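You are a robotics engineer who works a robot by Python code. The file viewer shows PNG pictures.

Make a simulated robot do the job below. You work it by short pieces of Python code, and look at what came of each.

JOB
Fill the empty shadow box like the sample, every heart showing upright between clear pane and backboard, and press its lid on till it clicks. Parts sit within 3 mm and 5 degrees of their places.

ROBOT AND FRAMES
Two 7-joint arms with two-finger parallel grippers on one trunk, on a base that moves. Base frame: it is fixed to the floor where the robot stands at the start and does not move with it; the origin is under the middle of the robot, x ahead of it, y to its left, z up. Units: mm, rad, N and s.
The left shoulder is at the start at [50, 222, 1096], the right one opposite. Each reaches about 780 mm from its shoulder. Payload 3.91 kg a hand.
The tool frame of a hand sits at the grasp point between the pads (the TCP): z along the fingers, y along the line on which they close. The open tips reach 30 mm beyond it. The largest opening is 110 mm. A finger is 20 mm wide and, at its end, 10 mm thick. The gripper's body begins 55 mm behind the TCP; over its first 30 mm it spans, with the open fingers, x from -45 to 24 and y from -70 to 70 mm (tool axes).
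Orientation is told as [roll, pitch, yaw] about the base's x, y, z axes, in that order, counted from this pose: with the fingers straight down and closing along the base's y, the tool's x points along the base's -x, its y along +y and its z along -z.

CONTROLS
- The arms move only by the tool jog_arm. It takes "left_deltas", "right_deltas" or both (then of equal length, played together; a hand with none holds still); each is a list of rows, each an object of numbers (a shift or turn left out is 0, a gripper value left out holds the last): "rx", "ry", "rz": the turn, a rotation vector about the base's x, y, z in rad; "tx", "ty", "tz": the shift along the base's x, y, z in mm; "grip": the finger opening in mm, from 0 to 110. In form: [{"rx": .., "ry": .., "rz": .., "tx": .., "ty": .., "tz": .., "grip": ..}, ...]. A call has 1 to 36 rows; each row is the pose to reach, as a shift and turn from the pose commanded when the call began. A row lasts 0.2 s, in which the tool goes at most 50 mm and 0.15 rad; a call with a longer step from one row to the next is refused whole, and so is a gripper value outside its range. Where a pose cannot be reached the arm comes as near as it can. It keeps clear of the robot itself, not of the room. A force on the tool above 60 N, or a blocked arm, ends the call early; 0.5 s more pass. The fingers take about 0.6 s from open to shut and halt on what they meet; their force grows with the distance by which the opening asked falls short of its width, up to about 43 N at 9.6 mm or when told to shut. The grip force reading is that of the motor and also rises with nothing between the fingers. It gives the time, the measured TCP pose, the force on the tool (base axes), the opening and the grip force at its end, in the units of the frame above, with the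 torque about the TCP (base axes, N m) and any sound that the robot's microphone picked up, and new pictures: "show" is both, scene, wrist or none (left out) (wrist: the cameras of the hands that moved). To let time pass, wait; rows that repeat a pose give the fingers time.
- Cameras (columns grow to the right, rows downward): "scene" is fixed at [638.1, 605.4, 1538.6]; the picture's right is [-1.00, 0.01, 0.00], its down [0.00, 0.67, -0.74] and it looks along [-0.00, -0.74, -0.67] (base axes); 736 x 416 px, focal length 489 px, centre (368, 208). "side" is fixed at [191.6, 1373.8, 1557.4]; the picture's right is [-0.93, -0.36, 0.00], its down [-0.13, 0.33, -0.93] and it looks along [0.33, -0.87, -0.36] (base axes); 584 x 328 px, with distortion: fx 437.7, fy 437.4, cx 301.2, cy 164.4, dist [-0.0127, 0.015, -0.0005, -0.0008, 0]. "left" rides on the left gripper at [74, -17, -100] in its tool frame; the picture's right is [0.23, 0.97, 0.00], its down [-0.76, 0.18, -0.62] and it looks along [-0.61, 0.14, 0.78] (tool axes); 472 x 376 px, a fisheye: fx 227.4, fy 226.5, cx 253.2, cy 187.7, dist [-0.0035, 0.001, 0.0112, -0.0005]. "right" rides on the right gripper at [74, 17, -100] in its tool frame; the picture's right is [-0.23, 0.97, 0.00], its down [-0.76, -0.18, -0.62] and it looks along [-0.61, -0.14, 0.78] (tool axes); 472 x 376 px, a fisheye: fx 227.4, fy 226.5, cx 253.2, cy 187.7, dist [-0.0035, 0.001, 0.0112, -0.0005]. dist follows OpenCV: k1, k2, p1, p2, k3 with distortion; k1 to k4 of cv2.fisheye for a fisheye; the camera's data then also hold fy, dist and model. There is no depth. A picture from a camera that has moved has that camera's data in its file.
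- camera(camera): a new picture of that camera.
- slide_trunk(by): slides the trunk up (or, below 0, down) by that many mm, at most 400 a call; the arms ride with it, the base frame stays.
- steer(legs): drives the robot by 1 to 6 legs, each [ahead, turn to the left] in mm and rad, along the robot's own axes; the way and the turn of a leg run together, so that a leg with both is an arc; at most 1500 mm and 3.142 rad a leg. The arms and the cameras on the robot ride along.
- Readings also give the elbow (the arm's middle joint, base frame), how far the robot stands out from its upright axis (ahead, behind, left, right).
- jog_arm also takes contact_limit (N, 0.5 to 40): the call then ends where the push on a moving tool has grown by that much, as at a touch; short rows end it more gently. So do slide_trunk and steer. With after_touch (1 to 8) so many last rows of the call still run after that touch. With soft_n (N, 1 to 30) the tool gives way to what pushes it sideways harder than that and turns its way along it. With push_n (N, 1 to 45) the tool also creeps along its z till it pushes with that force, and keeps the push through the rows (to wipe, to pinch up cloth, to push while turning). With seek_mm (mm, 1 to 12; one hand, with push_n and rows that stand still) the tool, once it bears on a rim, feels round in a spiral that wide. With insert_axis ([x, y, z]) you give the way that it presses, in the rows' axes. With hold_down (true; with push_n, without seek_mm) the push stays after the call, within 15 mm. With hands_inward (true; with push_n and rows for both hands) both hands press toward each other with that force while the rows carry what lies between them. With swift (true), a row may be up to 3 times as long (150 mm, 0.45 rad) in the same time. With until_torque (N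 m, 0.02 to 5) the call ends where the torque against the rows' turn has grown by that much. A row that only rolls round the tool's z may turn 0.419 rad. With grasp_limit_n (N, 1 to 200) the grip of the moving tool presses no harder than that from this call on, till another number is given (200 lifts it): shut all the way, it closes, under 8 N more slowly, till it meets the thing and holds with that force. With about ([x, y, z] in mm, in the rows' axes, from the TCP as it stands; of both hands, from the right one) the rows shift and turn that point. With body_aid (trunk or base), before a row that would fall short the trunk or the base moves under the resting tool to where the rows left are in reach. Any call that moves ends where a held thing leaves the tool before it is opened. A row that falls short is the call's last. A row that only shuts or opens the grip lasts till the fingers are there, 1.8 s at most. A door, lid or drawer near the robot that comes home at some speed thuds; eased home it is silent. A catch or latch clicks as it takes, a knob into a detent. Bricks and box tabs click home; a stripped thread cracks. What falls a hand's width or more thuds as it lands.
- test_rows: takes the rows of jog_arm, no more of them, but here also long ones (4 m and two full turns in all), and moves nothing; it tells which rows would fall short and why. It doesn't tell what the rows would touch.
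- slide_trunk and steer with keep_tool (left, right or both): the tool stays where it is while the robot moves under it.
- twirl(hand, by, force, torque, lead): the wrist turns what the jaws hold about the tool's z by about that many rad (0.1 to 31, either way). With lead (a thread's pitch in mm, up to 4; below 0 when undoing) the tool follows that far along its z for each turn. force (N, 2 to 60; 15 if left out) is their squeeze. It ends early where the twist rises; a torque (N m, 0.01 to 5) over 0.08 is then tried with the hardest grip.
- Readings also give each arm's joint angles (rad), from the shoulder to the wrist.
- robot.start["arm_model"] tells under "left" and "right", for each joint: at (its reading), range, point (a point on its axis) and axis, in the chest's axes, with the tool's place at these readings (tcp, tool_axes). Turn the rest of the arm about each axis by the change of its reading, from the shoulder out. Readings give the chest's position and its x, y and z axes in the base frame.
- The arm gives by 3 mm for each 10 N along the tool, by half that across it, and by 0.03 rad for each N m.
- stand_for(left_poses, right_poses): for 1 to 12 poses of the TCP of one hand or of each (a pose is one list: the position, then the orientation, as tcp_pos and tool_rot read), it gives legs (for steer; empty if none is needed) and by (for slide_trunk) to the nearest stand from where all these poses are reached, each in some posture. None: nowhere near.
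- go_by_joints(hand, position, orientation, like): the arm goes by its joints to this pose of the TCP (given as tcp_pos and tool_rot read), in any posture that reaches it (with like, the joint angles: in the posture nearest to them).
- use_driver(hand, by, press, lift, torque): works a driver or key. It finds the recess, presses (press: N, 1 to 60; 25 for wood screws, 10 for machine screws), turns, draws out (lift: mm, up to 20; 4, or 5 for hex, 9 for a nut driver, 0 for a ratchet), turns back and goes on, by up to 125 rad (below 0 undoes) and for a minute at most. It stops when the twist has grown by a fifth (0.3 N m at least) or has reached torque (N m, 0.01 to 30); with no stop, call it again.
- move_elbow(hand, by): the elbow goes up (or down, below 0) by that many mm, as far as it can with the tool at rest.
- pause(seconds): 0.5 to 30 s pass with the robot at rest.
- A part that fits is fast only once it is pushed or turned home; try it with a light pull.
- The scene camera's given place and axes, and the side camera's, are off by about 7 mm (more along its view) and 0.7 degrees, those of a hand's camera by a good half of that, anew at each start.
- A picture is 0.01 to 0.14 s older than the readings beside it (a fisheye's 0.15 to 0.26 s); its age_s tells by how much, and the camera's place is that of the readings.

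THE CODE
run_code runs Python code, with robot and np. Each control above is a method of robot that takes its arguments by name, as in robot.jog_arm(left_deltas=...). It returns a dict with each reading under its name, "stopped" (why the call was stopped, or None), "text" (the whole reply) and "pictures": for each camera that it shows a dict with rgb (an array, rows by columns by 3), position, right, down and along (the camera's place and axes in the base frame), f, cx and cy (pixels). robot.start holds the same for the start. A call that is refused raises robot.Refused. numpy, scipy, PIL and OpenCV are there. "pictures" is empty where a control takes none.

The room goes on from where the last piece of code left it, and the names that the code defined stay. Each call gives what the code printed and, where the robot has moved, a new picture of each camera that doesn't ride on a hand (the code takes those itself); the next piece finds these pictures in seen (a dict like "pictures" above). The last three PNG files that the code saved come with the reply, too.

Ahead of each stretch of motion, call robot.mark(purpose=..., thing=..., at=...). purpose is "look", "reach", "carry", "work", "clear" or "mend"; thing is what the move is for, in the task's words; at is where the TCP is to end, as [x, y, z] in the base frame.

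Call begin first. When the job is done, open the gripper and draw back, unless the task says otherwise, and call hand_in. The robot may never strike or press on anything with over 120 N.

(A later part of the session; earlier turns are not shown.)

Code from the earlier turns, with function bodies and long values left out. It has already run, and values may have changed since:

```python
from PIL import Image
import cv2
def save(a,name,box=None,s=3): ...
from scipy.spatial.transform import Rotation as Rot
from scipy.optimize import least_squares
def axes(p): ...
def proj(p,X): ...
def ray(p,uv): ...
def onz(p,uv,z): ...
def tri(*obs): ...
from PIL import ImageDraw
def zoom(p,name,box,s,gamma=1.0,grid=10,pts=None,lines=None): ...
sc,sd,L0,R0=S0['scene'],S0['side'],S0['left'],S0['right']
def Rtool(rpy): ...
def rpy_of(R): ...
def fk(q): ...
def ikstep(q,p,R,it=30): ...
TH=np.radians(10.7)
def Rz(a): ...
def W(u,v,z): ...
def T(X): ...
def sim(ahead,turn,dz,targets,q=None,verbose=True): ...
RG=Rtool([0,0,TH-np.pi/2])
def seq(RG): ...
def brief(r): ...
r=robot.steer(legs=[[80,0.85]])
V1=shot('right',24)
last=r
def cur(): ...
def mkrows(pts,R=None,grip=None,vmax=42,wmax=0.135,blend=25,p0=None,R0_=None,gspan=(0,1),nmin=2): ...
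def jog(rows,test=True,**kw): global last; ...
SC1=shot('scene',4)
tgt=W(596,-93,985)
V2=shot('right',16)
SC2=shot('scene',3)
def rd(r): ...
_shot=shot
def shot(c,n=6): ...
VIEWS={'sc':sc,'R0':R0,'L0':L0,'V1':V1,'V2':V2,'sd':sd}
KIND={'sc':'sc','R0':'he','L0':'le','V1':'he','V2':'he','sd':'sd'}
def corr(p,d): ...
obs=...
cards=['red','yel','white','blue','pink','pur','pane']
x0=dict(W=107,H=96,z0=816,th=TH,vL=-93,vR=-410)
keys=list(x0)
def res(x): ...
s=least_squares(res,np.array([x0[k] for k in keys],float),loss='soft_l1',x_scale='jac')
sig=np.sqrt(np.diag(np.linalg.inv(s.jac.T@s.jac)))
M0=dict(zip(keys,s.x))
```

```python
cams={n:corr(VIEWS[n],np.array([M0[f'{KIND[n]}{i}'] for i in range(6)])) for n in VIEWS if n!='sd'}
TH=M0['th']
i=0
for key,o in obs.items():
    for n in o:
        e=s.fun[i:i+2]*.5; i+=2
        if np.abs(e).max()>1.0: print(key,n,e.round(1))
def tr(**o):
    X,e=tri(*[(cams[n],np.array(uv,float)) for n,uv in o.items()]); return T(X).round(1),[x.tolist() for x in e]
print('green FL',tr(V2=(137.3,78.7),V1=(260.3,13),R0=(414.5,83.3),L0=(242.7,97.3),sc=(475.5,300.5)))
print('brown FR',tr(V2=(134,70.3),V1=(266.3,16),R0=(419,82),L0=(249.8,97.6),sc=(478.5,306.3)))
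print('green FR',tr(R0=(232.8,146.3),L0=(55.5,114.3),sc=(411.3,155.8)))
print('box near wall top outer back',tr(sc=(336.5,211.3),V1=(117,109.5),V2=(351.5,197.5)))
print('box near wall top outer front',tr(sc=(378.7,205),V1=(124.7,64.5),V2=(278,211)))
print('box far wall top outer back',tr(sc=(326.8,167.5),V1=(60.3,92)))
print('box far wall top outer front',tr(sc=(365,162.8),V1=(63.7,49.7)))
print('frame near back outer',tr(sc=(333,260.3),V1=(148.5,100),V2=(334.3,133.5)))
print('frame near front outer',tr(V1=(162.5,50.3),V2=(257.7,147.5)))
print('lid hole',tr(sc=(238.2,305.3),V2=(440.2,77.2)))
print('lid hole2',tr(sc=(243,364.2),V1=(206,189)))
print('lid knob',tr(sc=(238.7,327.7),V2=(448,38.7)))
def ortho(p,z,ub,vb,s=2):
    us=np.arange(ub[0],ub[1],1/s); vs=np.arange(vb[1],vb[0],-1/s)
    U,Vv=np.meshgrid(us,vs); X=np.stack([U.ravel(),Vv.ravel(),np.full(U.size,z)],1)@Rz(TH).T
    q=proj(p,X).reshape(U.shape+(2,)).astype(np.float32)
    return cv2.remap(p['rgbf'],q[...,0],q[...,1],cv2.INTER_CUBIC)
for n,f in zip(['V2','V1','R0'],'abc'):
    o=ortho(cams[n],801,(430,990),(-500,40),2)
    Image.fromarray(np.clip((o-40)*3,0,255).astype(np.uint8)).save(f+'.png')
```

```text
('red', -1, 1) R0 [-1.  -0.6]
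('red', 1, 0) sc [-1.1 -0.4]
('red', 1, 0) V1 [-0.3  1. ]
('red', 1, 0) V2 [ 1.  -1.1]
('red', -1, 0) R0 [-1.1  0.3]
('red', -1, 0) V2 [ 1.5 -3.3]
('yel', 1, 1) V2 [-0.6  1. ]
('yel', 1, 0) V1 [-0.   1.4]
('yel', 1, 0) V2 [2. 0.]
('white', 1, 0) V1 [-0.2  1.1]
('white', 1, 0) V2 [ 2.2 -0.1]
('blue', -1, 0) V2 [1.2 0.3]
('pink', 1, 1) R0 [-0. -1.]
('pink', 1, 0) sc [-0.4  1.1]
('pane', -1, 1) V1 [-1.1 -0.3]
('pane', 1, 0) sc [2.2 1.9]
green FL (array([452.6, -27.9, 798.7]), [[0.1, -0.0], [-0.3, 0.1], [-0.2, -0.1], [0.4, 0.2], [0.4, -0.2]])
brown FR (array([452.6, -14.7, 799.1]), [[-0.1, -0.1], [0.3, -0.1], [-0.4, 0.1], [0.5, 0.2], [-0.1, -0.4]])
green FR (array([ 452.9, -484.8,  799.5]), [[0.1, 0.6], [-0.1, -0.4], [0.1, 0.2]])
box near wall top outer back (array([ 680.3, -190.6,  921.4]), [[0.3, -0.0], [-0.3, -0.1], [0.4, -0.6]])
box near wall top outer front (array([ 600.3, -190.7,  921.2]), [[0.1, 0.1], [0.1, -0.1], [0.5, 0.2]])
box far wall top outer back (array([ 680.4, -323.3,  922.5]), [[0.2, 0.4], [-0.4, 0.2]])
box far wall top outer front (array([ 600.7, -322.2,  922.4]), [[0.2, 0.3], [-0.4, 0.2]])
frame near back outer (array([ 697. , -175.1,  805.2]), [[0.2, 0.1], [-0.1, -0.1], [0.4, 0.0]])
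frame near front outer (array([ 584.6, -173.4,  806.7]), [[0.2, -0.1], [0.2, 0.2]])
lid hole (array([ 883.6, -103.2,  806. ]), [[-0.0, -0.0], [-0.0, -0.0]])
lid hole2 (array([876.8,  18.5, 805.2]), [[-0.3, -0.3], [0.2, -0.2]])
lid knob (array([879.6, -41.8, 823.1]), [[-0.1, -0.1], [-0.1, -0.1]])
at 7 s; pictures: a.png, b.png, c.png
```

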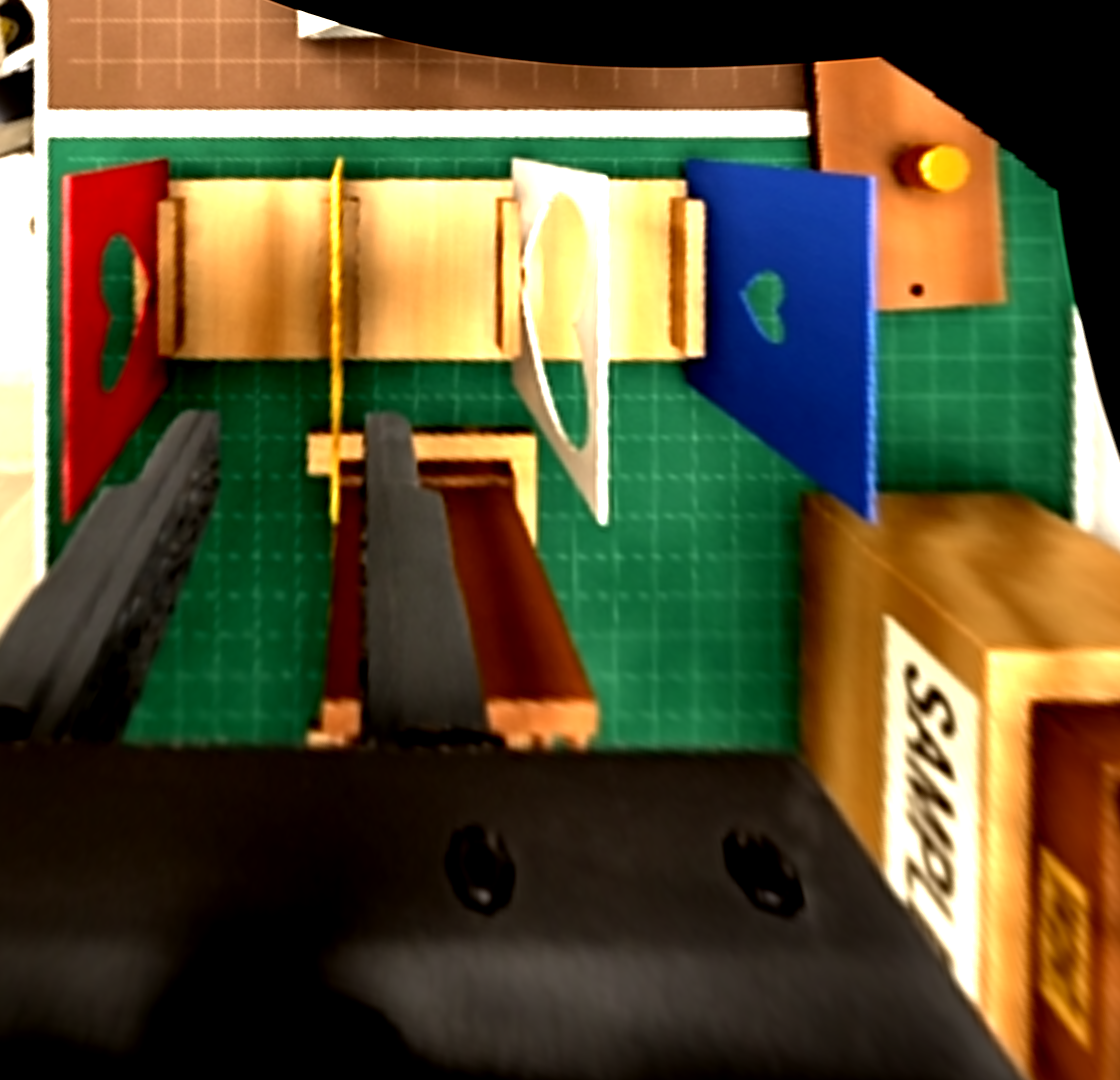

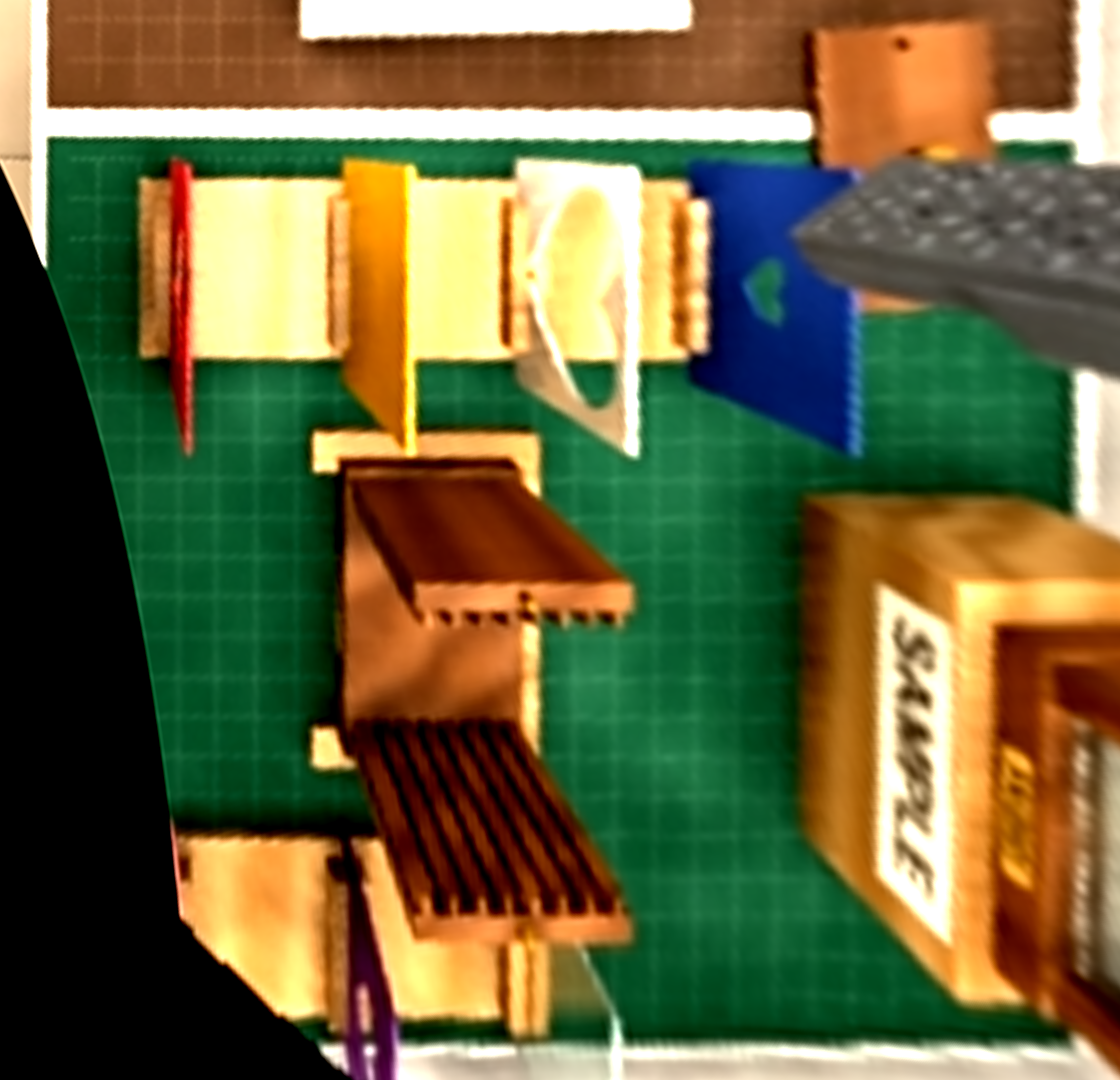

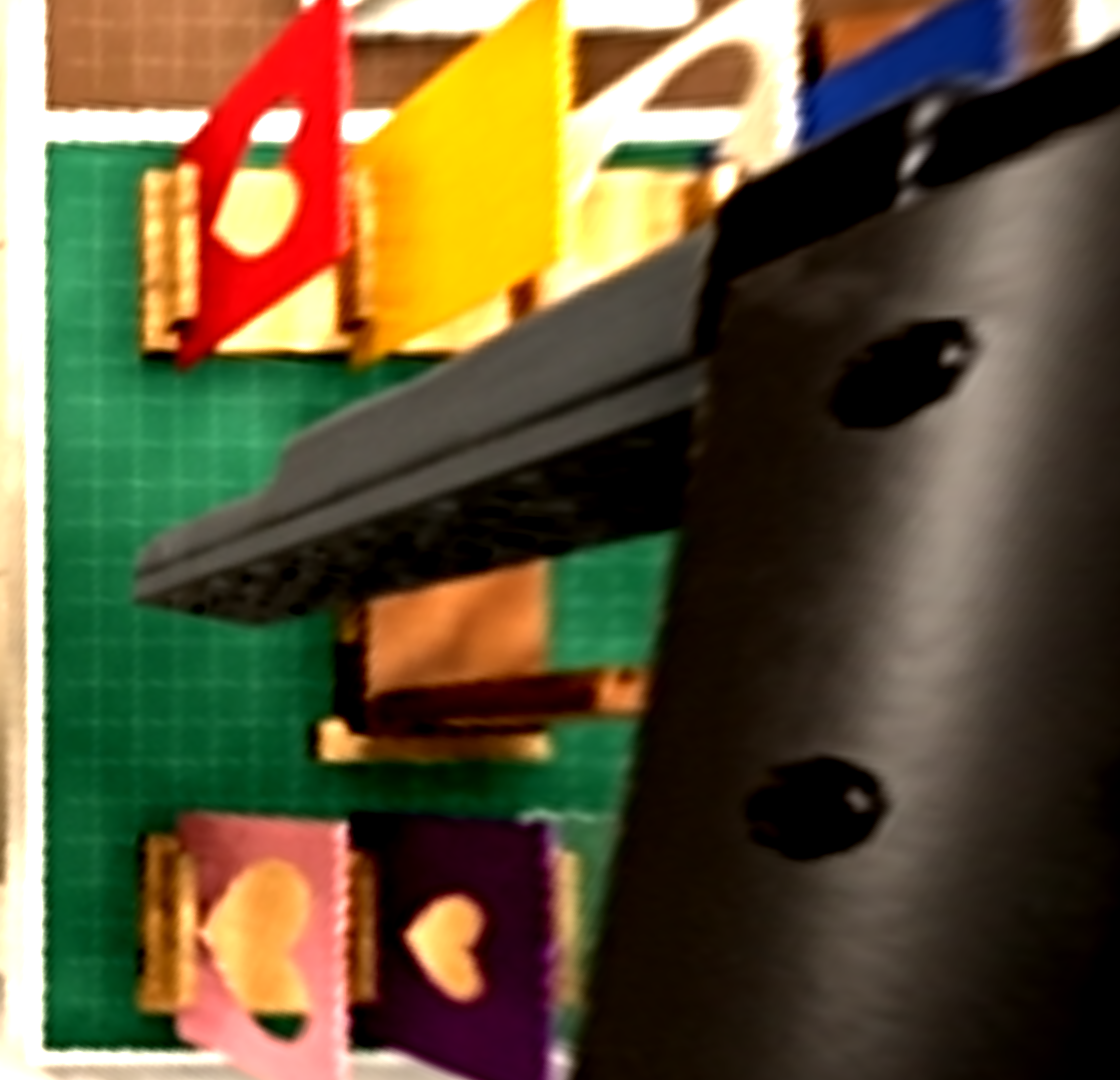

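```python
from scipy.ndimage import map_coordinates, gaussian_filter1d
PRM={}; PRI={}
def par(k,v,sd=None):
    PRM[k]=float(v); PRI[k]=(float(v),sd if sd else 20.)
par('th',TH,.02); par('zt',799.5); par('mu0',453); par('mu1',967); par('mv1',-28.2); par('mv0',-485); par('bv',-14.5)
par('gu',479); par('gv',-39); par('gp',20,0.3); par('gpv',20,.3); par('gbv',10)
par('W',110,2); par('H',100,2); par('dz0',6,2)
for c in cards:
    par('u_'+c,dict(red=516,yel=601,white=686,blue=771,pink=516,pur=601,pane=686)[c],5)
    par('v_'+c,M0['vL'] if c in cards[:4] else M0['vR'],5)
    par('l_'+c,dict(red=.02,yel=.02,white=.025,blue=.02,pink=.02,pur=-.035,pane=-.03)[c],.03); par('y_'+c,0,.01); par('t_'+c,2,1)
par('bu_',640.4); par('bv_',-256.6); par('by',0,.02); par('bz',922); par('bhu',40,2); par('bhv',66,2); par('biv',56,2)
par('bfz',817,5); par('bbu',43,3); par('bbv',69,3)
par('rLv',-93.7); par('rRv',-419.6); par('rhv',45,3)
for k,(a,b) in dict(sc=(7,.012),he=(3,.006),le=(3,.006)).items():
    for i in range(6): par(f'{k}{i}',0,a if i<3 else b); PRM[f'{k}{i}']=M0[f'{k}{i}']
VW={}
def addview(n,p,kind,present,held=None,inbox=(),sig=(.5,.001)):
    VW[n]=dict(p=p,kind=kind,present=list(present),held=held,inbox=list(inbox))
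    if kind!='sc':
        for i in range(6): par(f'{n}_{i}',0,sig[0] if i<3 else sig[1])
def camof(n,m=None):
    m=m or PRM; w=VW[n]; d=np.array([m[f"{w['kind']}{i}"]+m.get(f'{n}_{i}',0) for i in range(6)])
    return corr(w['p'],d)
def Ry(a): c,s_=np.cos(a),np.sin(a); return np.array([[c,0,s_],[0,1,0],[-s_,0,c]])
def Rx(a): c,s_=np.cos(a),np.sin(a); return np.array([[1,0,0],[0,c,-s_],[0,s_,c]])
def Rz(a): c,s_=np.cos(a),np.sin(a); return np.array([[c,-s_,0],[s_,c,0],[0,0,1.]])
I3=np.eye(3)
# a body: centre, axes, half sizes (world); features are given in its unit coordinates
def body(name,m):
    Rt=Rz(m['th'])
    def B(c,R,h): return Rt@np.array(c,float),Rt@R,np.array(h,float)
    if name in cards:
        c=name; R=Rz(m['y_'+c])@Ry(m['l_'+c])
        return B(np.array([m['u_'+c],m['v_'+c],m['zt']+m['dz0']])+R[:,2]*m['H']/2,R,[m['t_'+c]/2,m['W']/2,m['H']/2])
    if name=='mat': return B([(m['mu0']+m['mu1'])/2,(m['mv0']+m['mv1'])/2,m['zt']],I3,[(m['mu1']-m['mu0'])/2,(m['mv1']-m['mv0'])/2,0])
    if name=='bmat': return B([(m['mu0']+m['mu1'])/2,m['bv']+100,m['zt']],I3,[(m['mu1']-m['mu0'])/2,100,0])
    if name=='grid': return B([m['gu'],m['gv'],m['zt']],I3,[m['gp'],m['gpv'],0])
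    if name in('wallN','wallF'):
        sg=1 if name=='wallN' else -1; R=Rz(m['by'])
        return B(np.array([m['bu_'],m['bv_'],(m['bz']+m['bfz'])/2])+R[:,1]*sg*(m['bhv']+m['biv'])/2,R,[m['bhu'],(m['bhv']-m['biv'])/2,(m['bz']-m['bfz'])/2])
    if name in('ribN','ribF'):
        sg=1 if name=='ribN' else -1; R=Rz(m['by'])
        return B(np.array([m['bu_'],m['bv_'],(m['bz']+m['bfz'])/2-3])+R[:,1]*sg*(m['biv']-2.5),R,[m['bhu'],2.5,(m['bz']-m['bfz'])/2-3])
    if name=='base': return B([m['bu_'],m['bv_'],(m['zt']+m['bfz'])/2],Rz(m['by']),[m['bbu'],m['bbv'],(m['bfz']-m['zt'])/2])
    if name=='rackL': return B([644,m['rLv'],m['zt']+m['dz0']/2],I3,[143,m['rhv'],m['dz0']/2])
    if name=='rackR': return B([601,m['rRv'],m['zt']+m['dz0']/2],I3,[101,m['rhv'],m['dz0']/2])
    if name.startswith('rail_'):
        c=name[5:]; return B([PRI['u_'+c][0],m['rLv'] if c in cards[:4] else m['rRv'],m['zt']+13],I3,[9,36,7])
    if name=='frame': return B([m['bu_'],m['bv_'],m['zt']+3],I3,[57,84,3])
    if name=='sample': return B([890,-270,m['zt']+125],I3,[60,90,125])
    if name=='lid0': return B([880,-42,m['zt']+4],I3,[50,75,4])
    if name=='sign': return B([660,260,m['zt']+135],I3,[110,235,135])
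    if name in EXTRA: return EXTRA[name](m)
    raise KeyError(name)
EXTRA={}
BODYMASK=np.zeros((376,472),np.uint8)
cv2.fillPoly(BODYMASK,[np.array([(106,232),(180,225),(290,208),(398,186),(424,200),(433,240),(462,310),(450,376),(70,376),(78,330)])],1)
yy,xx=np.mgrid[:376,:472]; CIRC=np.hypot(xx-253.2,yy-187.7)>250
LMASK=np.zeros((376,472),np.uint8); cv2.fillPoly(LMASK,[np.array([(45,230),(72,182),(260,222),(415,236),(445,290),(465,376),(15,376)])],1)
def handboxes(w):
    side='left' if w['kind']=='le' else 'right'; r_=w['p']['r']; R=Rtool(r_[side+'_tool_rot']); p=np.array(r_[side+'_tcp_pos']); g=r_[side+'_finger_gap']/2
    out=[]
    for sg in(1,-1):
        out.append((p+R@[0,sg*(g+5),-10],R,np.array([14,8.5,44.])))
        out.append((p+R@[0,sg*(g+8),-25],R,np.array([14,12,37.])))
    if w['kind']=='sc':
        out+=[(p+R@[-10,0,-90],R,np.array([42,76,40.])),(p+R@[80,17,-115],R,np.array([25,25,30.])),(p+R@[0,0,-190],R,np.array([55,55,70.]))]
    return out
def blocked(C,X,b,grow=0.):
    c,R,h=b; o=(C-c)@R; d=(X-C)@R; d[np.abs(d)<1e-9]=1e-9; h=h+grow
    t1=(-h-o)/d; t2=(h-o)/d; tn=np.minimum(t1,t2).max(1); tf=np.maximum(t1,t2).min(1)
    return (tn<tf)&(tn<1-1e-4)&(tf>0)
def boxedges(b,C,sel=None):
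    c,R,h=b; o=(C-c)@R; E=[]
    for ax in range(3):
        a,b2=[k for k in range(3) if k!=ax]
        for s1 in(1,-1):
            for s2 in(1,-1):
                v1=o[a]*s1>h[a]; v2=o[b2]*s2>h[b2]
                if not(v1 or v2): continue
                A=np.zeros(3); A[a]=s1; A[b2]=s2; B_=A.copy(); A[ax]=-1; B_[ax]=1
                if sel is None or sel(ax,A,v1!=v2): E.append((A,B_))
    return E
def feats(n):
    w=VW[n]; C=camof(n)['position']; F=[]
    for c in w['present']:
        for A,B_ in boxedges(body(c,PRM),C,lambda ax,A,sil:(ax==1 and A[2]>0) or (ax==2 and sil) or (ax==1 and sil)): F.append((c,A,B_,'e',.45 if c!='pane' else .8))
    for A,B_ in [((-1,-1,0),(-1,1,0)),((-1,1,0),(1,1,0)),((-1,-1,0),(1,-1,0)),((1,-1,0),(1,1,0))]: F.append(('mat',A,B_,'e',.4))
    for A,B_ in [((-1,-1,0),(-1,1,0)),((-1,-1,0),(1,-1,0))]: F.append(('bmat',A,B_,'e',.4))
    for i in range(24): F.append(('grid',(i,0,0),(i,-21,0),'r',.35))
    for j in range(22): F.append(('grid',(0,-j,0),(23,-j,0),'r',.35))
    for nm in('rackL','rackR'):
        for A,B_ in boxedges(body(nm,PRM),C,lambda ax,A,sil:ax==1 and A[2]>0 and sil): F.append((nm,A,B_,'e',.4))
    for nm,sg in(('wallN',1),('wallF',-1)):
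        for A,B_ in boxedges(body(nm,PRM),C,lambda ax,A,sil:(ax!=2 and A[2]>0) or (ax==2 and A[1]==sg)):
            inner=(A[1]==B_[1]==-sg)
            F.append((nm,A,B_,'e',1.0 if inner else .3))
    for A,B_ in boxedges(body('base',PRM),C,lambda ax,A,sil:ax!=2 and A[2]>0): F.append(('base',A,B_,'e',.5))
    for f in w.get('more',[]): F+=f(n,C)
    return F
def measure(n,rng=2.0,step=3.0,F=None):
    w=VW[n]; cam=camof(n); C=cam['position']; img=w['p']['rgbf']
    occ={k:body(k,PRM) for k in w['present']+['rail_'+c for c in cards]+['wallN','wallF','ribN','ribF','base','rackL','rackR','frame','sample','sign']+([] if w.get('nolid') else ['lid0'])+w.get('occ',[])}
    hb=handboxes(w); out=[]
    for nm,A,B_,typ,sg in (F if F is not None else feats(n)):
        c,R,h=body(nm,PRM); A=np.array(A,float); B_=np.array(B_,float)
        tw=lambda U:c+(U*h)@R.T
        ts=np.linspace(0,1,60); q=proj(cam,tw(A+ts[:,None]*(B_-A))); cum=np.r_[0,np.cumsum(np.linalg.norm(np.diff(q,axis=0),axis=1))]
        if cum[-1]<5 or cum[-1]>3000: continue
        ts=np.interp(np.arange(2.2,cum[-1]-2.2,step),cum,ts)
        U=A+ts[:,None]*(B_-A); X=tw(U); q=proj(cam,X); tg=proj(cam,tw(U+1e-4*(B_-A)))-q; tg/=np.linalg.norm(tg,axis=1)[:,None]; nr=np.stack([-tg[:,1],tg[:,0]],1)
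        ok=(q[:,0]>4)&(q[:,1]>4)&(q[:,0]<img.shape[1]-5)&(q[:,1]<img.shape[0]-5)
        if w['kind']!='sc':
            qi=np.clip(q.round().astype(int),0,[471,375]); mk=BODYMASK if w['kind']=='he' else LMASK
            ok&=(mk[qi[:,1],qi[:,0]]==0)&~CIRC[qi[:,1],qi[:,0]]
        for k,b in occ.items():
            if k==nm: continue
            near=(nm in('wallN','wallF','base') and k in('wallN','wallF','ribN','ribF','base','frame')) or (nm in cards and k.startswith('rack')) or nm in EXTRA or k in EXTRA and nm.startswith('wall')
            ok&=~blocked(C,X,b,-0.1 if near else (4. if typ=='r' else 2.5))
        for b in hb: ok&=~blocked(C,X,b)
        if not ok.any(): continue
        U,q,tg,nr=U[ok],q[ok],tg[ok],nr[ok]
        ds=np.arange(-rng-2.5,rng+2.51,.125); prof=0
        for a in(-1.2,0,1.2):
            pp=q[:,None]+ds[None,:,None]*nr[:,None]+a*tg[:,None]
            prof=prof+cv2.remap(img,pp[...,0].astype(np.float32),pp[...,1].astype(np.float32),cv2.INTER_CUBIC)/3
        if typ=='e': g=np.linalg.norm(gaussian_filter1d(prof,4,axis=1,order=1,mode='nearest'),axis=2)*8; thr=7
        else:
            g=-np.gradient(gaussian_filter1d(prof.mean(2),6,axis=1,order=1,mode='nearest'),axis=1)*64*(1 if typ=='r' else -1); thr=1.0
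        for i in range(len(q)):
            gi=g[i]; pk=np.where((gi[1:-1]>gi[:-2])&(gi[1:-1]>=gi[2:])&(gi[1:-1]>thr)&(np.abs(ds[1:-1])<=rng))[0]+1
            if not len(pk): continue
            j=pk[np.argmax(gi[pk]*np.exp(-(ds[pk]/(rng*.7))**2))]
            d=ds[j]+.125*.5*(gi[j-1]-gi[j+1])/(gi[j-1]-2*gi[j]+gi[j+1])
            out.append((nm,U[i],q[i]+d*nr[i],nr[i],sg))
    names=np.array([o[0] for o in out])
    w['M']=dict(names=names,idx={k:np.where(names==k)[0] for k in set(names)},U=np.array([o[1] for o in out]),q=np.array([o[2] for o in out]),n=np.array([o[3] for o in out]),sg=np.array([o[4] for o in out]))
def vres(n,m):
    Mm=VW[n]['M']; X=np.zeros_like(Mm['U'])
    for k,ix in Mm['idx'].items():
        c,R,h=body(k,m); X[ix]=c+(Mm['U'][ix]*h)@R.T
    return ((proj(camof(n,m),X)-Mm['q'])*Mm['n']).sum(1)/Mm['sg']
SIG={}
def solve(views,free=None,it=4,infl=2.0):
    free=[k for k in (free or PRM)]
    for _ in range(it):
        Hh=np.diag([1/PRI[k][1]**2 for k in free]); g=np.array([(PRM[k]-PRI[k][0])/PRI[k][1]**2 for k in free])
        for n in views:
            r0=vres(n,PRM); wt=1/(1+(r0/1.2)**2)/infl**2; J=np.zeros((len(r0),len(free)))
            for j,k in enumerate(free):
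                if k[:-2] in VW and k[:-2]!=n and k[:-2]!=VW[n].get('link'): continue
                m=dict(PRM); m[k]+=1e-5; J[:,j]=(vres(n,m)-r0)/1e-5
            Hh+=J.T@(J*wt[:,None]); g+=J.T@(wt*r0)
        d=-np.linalg.solve(Hh,g)
        for k,x in zip(free,d): PRM[k]+=x
    SIG.update(zip(free,np.sqrt(np.diag(np.linalg.inv(Hh)))))
    print({n:(len(VW[n]['M']['q']),round(float(np.median(np.abs(vres(n,PRM)*VW[n]['M']['sg']))),2)) for n in views})
def show(keys): print('  '.join(f"{k}={PRM[k]:.{4 if PRI[k][1]<.2 else 2}f}({SIG.get(k,0):.{4 if PRI[k][1]<.2 else 2}f})" for k in keys))
def overlay(n,name,box,s,gamma=.75):
    zoom(VW[n]['p'],name,box,s,gamma,grid=20); im=Image.open(name); d=ImageDraw.Draw(im); Mm=VW[n]['M']; rr=vres(n,PRM)*Mm['sg']
    for q,nr,e in zip(Mm['q'],Mm['n'],rr):
        p=(q+e*nr-box[:2])*s; d.ellipse([p[0]-1,p[1]-1,p[0]+1,p[1]+1],fill=(0,255,0) if abs(e)<.6 else (255,0,255))
    im.save(name)
addview('sc',sc,'sc',cards); addview('R0',R0,'he',cards); addview('L0',L0,'le',cards); addview('V1',V1,'he',cards); addview('V2',V2,'he',cards)
import time; t0=time.time()
for rng in(2.5,1.8,1.3):
    for n in VW: measure(n,rng)
    solve(list(VW),it=2)
show(PRM); print(time.time()-t0)
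overlay('V2','a.png',(100,0,472,240),4); overlay('V1','b.png',(0,0,300,210),5); overlay('sc','c.png',(170,110,490,360),4.5)
```

```text
{'sc': (993, 0.15), 'R0': (521, 0.18), 'L0': (564, 0.17), 'V1': (1263, 0.15), 'V2': (1116, 0.11)}
{'sc': (997, 0.13), 'R0': (529, 0.17), 'L0': (548, 0.16), 'V1': (1258, 0.15), 'V2': (1133, 0.11)}
{'sc': (998, 0.13), 'R0': (528, 0.16), 'L0': (542, 0.16), 'V1': (1254, 0.14), 'V2': (1126, 0.11)}
th=0.1934(0.0016)  zt=796.46(2.02)  mu0=451.43(0.48)  mu1=971.64(0.99)  mv1=-27.48(0.94)  mv0=-485.02(1.17)  bv=-14.87(0.95)  gu=478.25(0.46)  gv=-39.26(0.94)  gp=20.08(0.04)  gpv=20.06(0.03)  gbv=10.00(20.00)  W=110.24(0.36)  H=99.48(0.81)  dz0=8.02(0.79)  u_red=515.34(0.62)  v_red=-93.76(0.96)  l_red=0.0227(0.0046)  y_red=0.0010(0.0034)  t_red=1.92(0.21)  u_yel=600.26(0.62)  v_yel=-93.15(0.99)  l_yel=0.0313(0.0045)  y_yel=0.0003(0.0028)  t_yel=2.11(0.18)  u_white=686.14(0.68)  v_white=-93.40(0.96)  l_white=0.0299(0.0048)  y_white=-0.0013(0.0028)  t_white=2.37(0.20)  u_blue=770.59(0.91)  v_blue=-93.34(0.96)  l_blue=0.0320(0.0074)  y_blue=-0.0069(0.0041)  t_blue=0.21(0.30)  u_pink=514.56(0.78)  v_pink=-419.90(1.12)  l_pink=0.0293(0.0078)  y_pink=0.0032(0.0051)  t_pink=1.85(0.47)  u_pur=600.76(0.94)  v_pur=-420.37(1.18)  l_pur=-0.0263(0.0099)  y_pur=-0.0003(0.0058)  t_pur=1.06(0.56)  u_pane=685.58(1.31)  v_pane=-418.46(3.30)  l_pane=-0.0378(0.0140)  y_pane=-0.0022(0.0079)  t_pane=1.32(0.72)  bu_=641.14(0.52)  bv_=-257.09(1.01)  by=0.0002(0.0027)  bz=918.74(2.00)  bhu=39.78(0.18)  bhv=66.08(0.25)  biv=56.06(0.68)  bfz=816.67(2.15)  bbu=43.13(0.37)  bbv=70.05(0.56)  rLv=-93.70(20.00)  rRv=-419.59(20.00)  rhv=45.00(3.00)  sc0=-1.52(1.62)  sc1=-0.63(1.95)  sc2=-1.94(1.95)  sc3=-0.0116(0.0013)  sc4=-0.0110(0.0016)  sc5=0.0111(0.0013)  he0=-1.96(0.44)  he1=1.29(1.27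)  he2=-5.23(1.54)  he3=0.0027(0.0010)  he4=0.0048(0.0012)  he5=0.0018(0.0014)  le0=-2.42(1.15)  le1=0.67(1.63)  le2=6.86(1.69)  le3=-0.0015(0.0028)  le4=0.0053(0.0023)  le5=0.0076(0.0018)  R0_0=-0.08(0.48)  R0_1=-0.23(0.45)  R0_2=0.25(0.45)  R0_3=0.0004(0.0009)  R0_4=-0.0006(0.0009)  R0_5=-0.0000(0.0008)  L0_0=-0.07(0.49)  L0_1=0.02(0.50)  L0_2=0.19(0.50)  L0_3=-0.0000(0.0010)  L0_4=0.0001(0.0010)  L0_5=0.0002(0.0010)  V1_0=0.05(0.48)  V1_1=0.19(0.45)  V1_2=-0.21(0.41)  V1_3=0.0001(0.0009)  V1_4=0.0010(0.0008)  V1_5=-0.0008(0.0007)  V2_0=-0.02(0.49)  V2_1=0.08(0.46)  V2_2=-0.19(0.42)  V2_3=-0.0004(0.0009)  V2_4=-0.0003(0.0008)  V2_5=0.0009(0.0007)
2.4890968799591064
at 7 s; pictures: a.png, b.png, c.png
```

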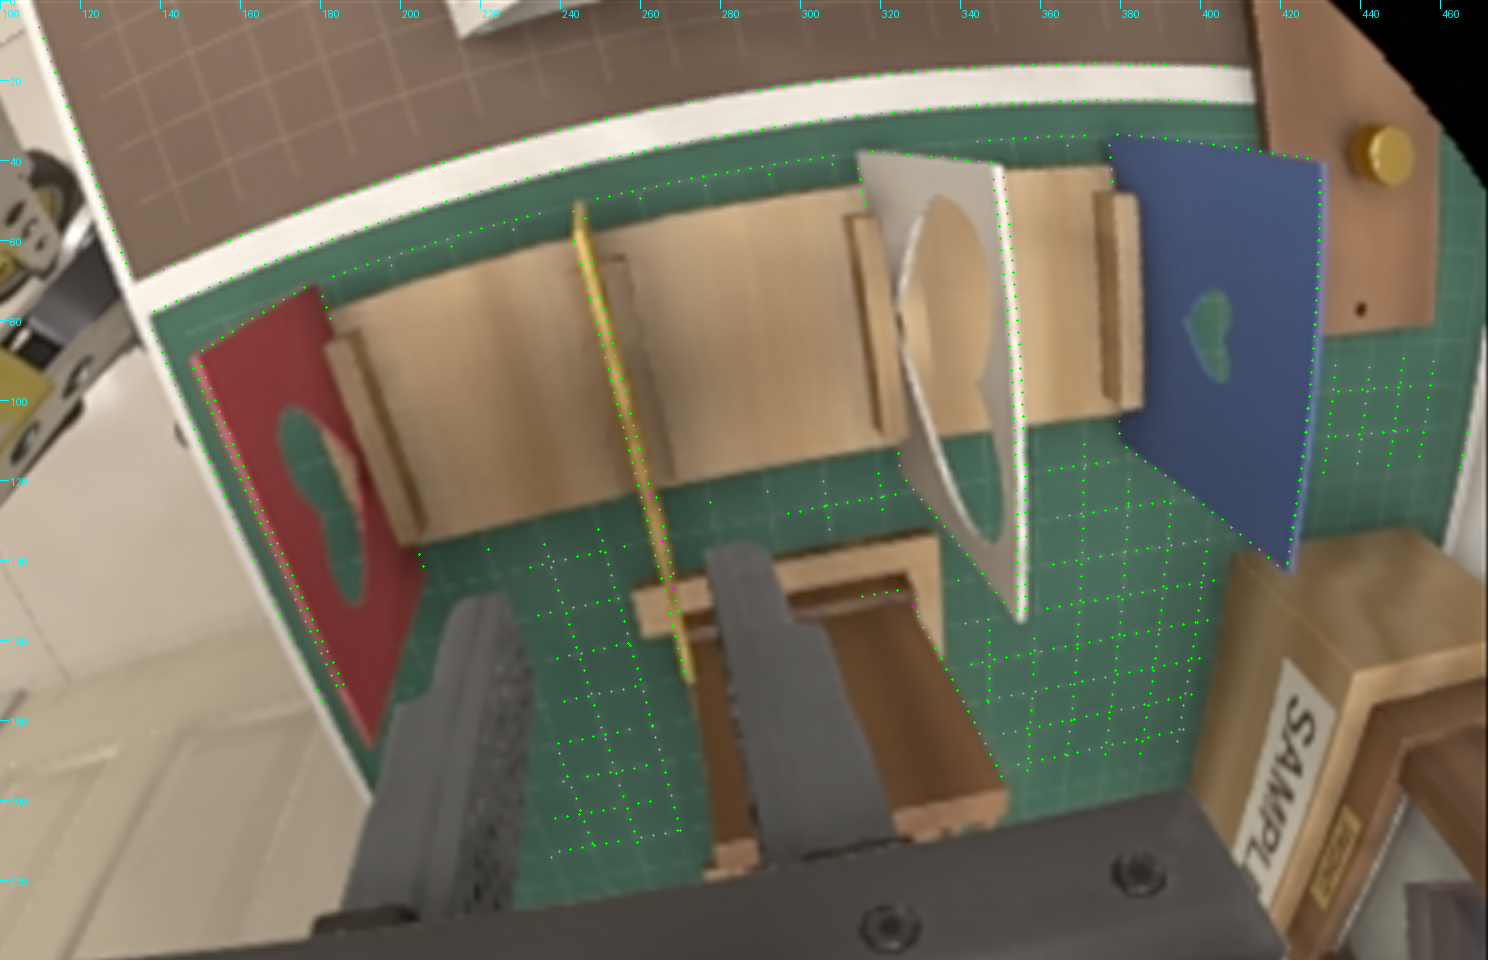

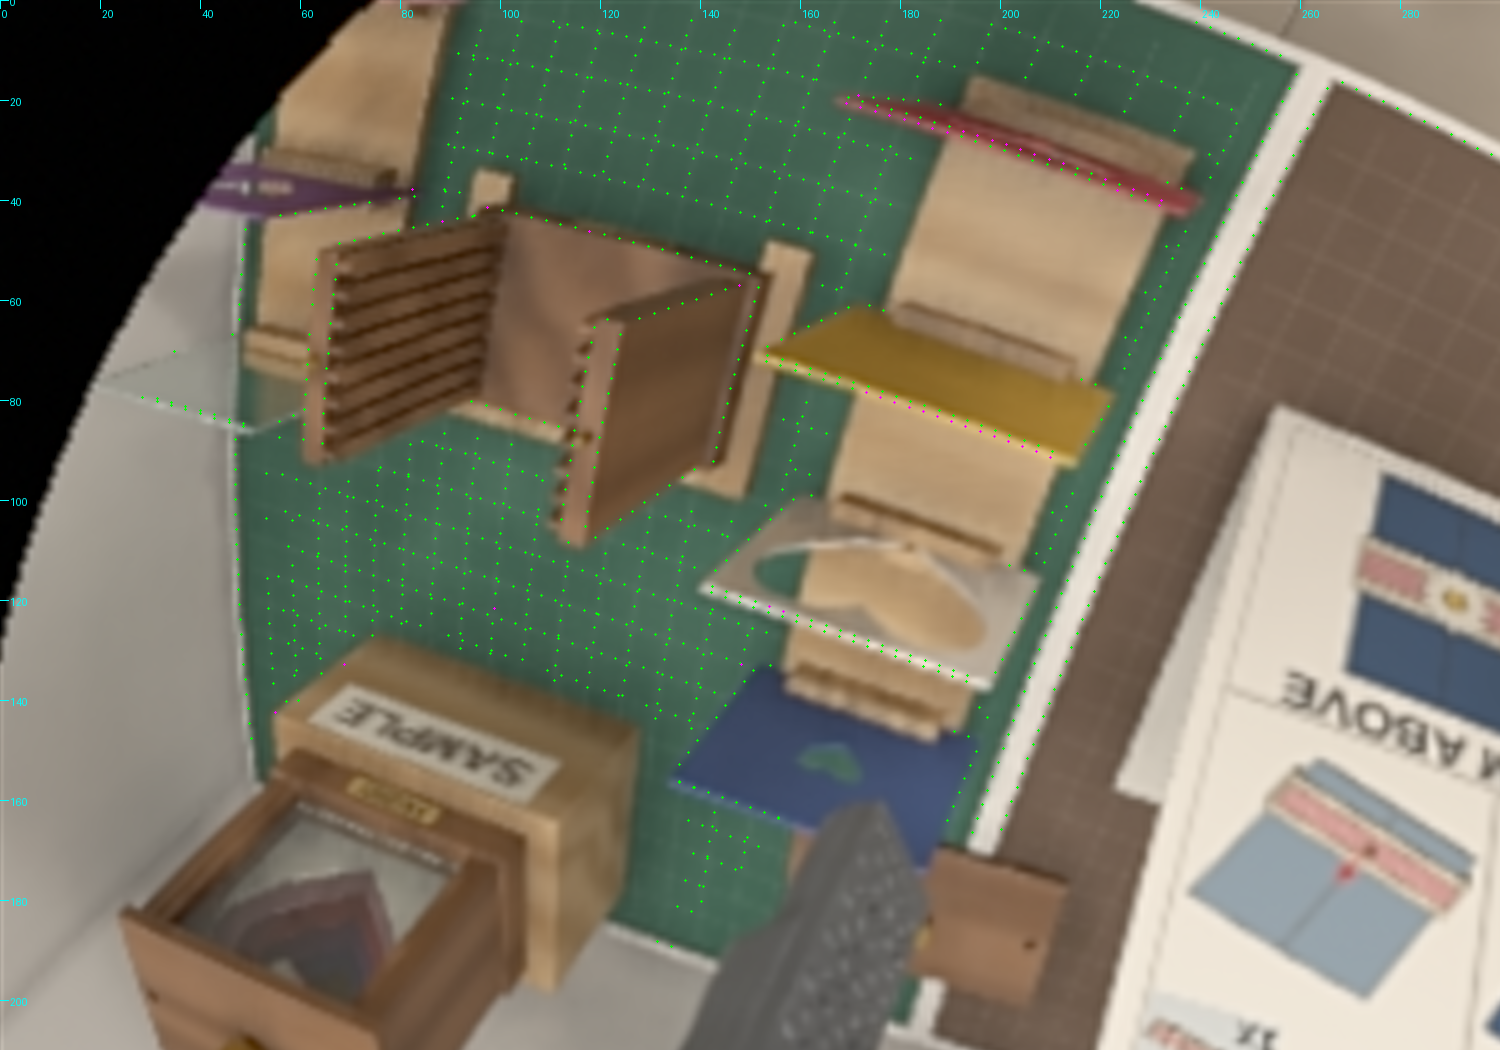

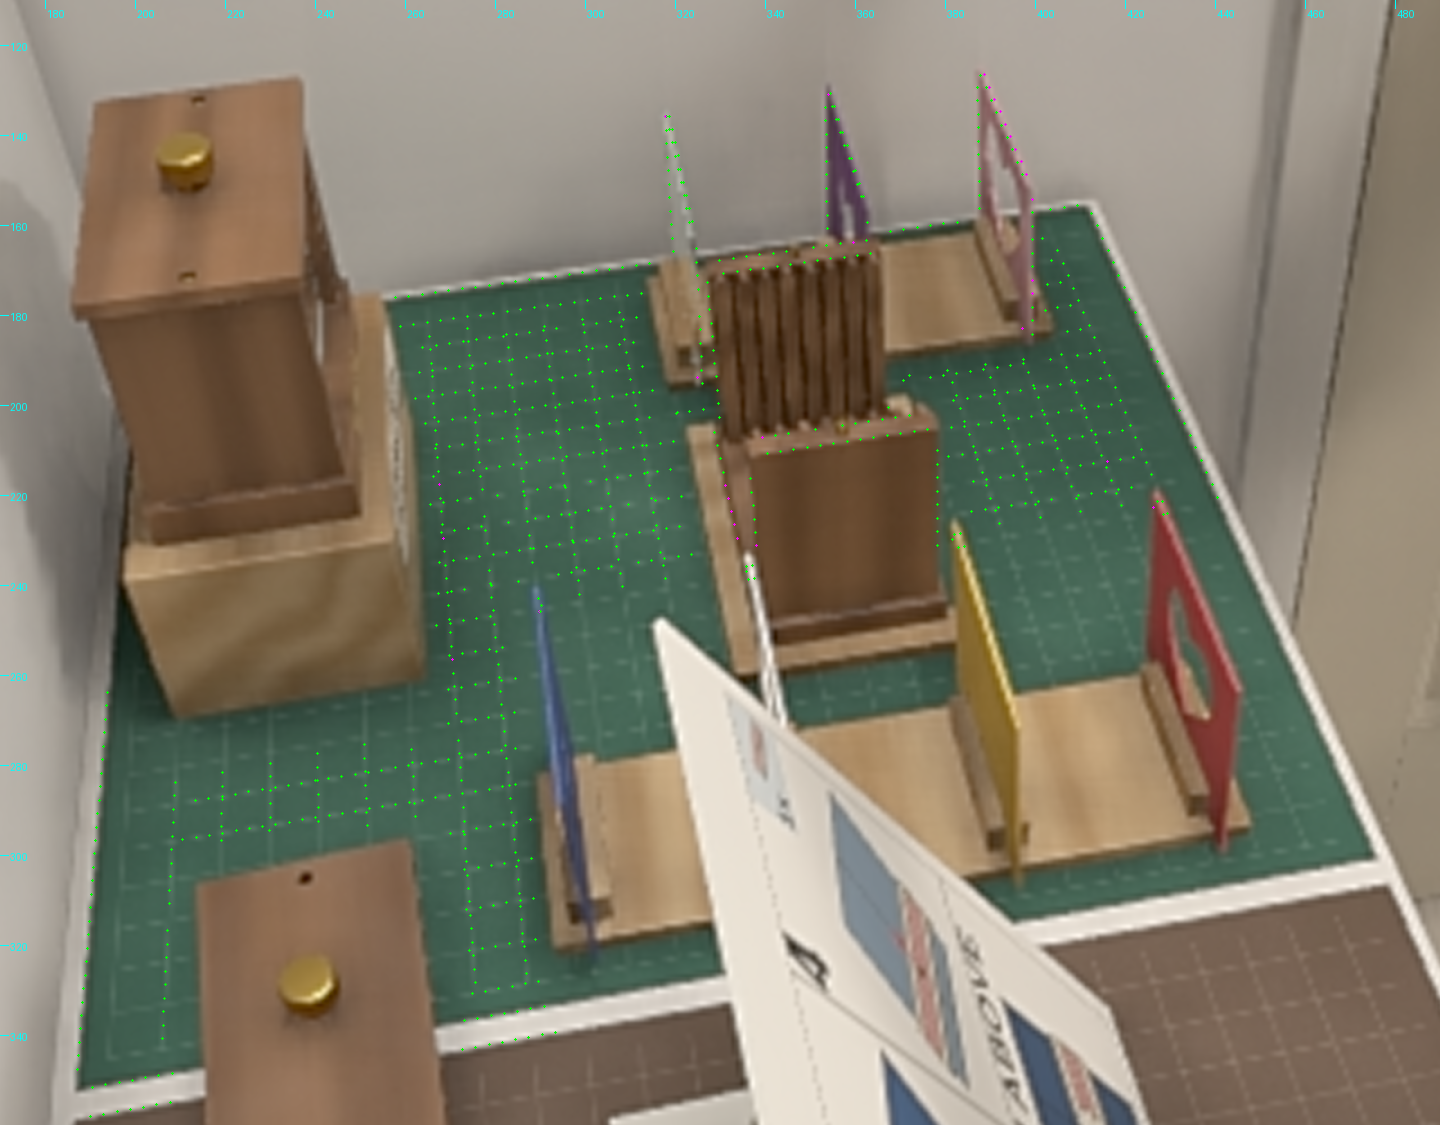

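```python
PRI['gp']=(20,.01); PRI['gpv']=(20,.01)
for c in cards: PRI['t_'+c]=(2,.15)
for n in VW: measure(n,1.3)
solve(list(VW),it=3); show(['th','zt','W','H','dz0','bu_','bv_','bz','bfz','u_yel','v_yel','l_yel']+[f'he{i}' for i in range(6)])
NOM=dict(V2); NOM['position']=np.array([74.,17,-100])
A_=np.mean([axes(V)@Rtool(V['r']['right_tool_rot']) for V in(R0,V1,V2)],0); NOM['right'],NOM['down'],NOM['along']=A_
def toolcam(p=None):
    q=corr(NOM,np.array([PRM[f'he{i}'] for i in range(6)]))
    if p is not None: q['rgbf']=p['rgbf']
    return q
tc=toolcam(); print('cam in tool',tc['position'])
def ony(c,uv,y):
    d=ray(c,uv); return (c['position']+d*(y-c['position'][1])/d[1]).round(1)
print(ony(tc,(332.5,127.7),55),ony(tc,(333.5,152),55),ony(tc,(175.7,160.3),-55),ony(tc,(185.7,180),-55),ony(tc,(226.7,148),-16.5),ony(tc,(233.3,167),-16.5))
def fl(g):
    L=[]
    for sg in(1,-1):
        y=sg*g/2
        L+=[((10,y,30),(-10,y,30)),((10,y,30),(10,y,-40)),((-10,y,30),(-10,y,-20)),((10,y,30),(10,y+sg*10,30))]
    return [(np.array(a,float),np.array(b,float)) for a,b in L]
zoom(toolcam(V1),'a.png',(110,110,410,250),5,.7,lines=fl(110.05))
zoom(toolcam(V2),'b.png',(170,120,340,240),8,.7,lines=fl(32.9))
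```

```text
{'sc': (997, 0.13), 'R0': (527, 0.16), 'L0': (541, 0.16), 'V1': (1254, 0.14), 'V2': (1128, 0.12)}
th=0.1935(0.0016)  zt=797.73(1.93)  W=109.74(0.31)  H=99.12(0.79)  dz0=8.05(0.78)  bu_=640.73(0.48)  bv_=-256.82(0.99)  bz=919.53(1.97)  bfz=817.86(2.08)  u_yel=599.96(0.60)  v_yel=-93.30(0.99)  l_yel=0.0314(0.0044)  he0=-1.98(0.44)  he1=1.63(1.26)  he2=-5.06(1.53)  he3=0.0029(0.0010)  he4=0.0050(0.0012)  he5=0.0018(0.0014)
cam in tool [  76.29044105   15.49155956 -104.96284717]
[ 9.1 55.  30.2] [-10.4  55.   30.7] [ 10.3 -55.   27.6] [ -8.2 -55.   28.3] [ 11.  -16.5  26.2] [ -4.8 -16.5  26.8]
at 7 s; pictures: a.png, b.png
```

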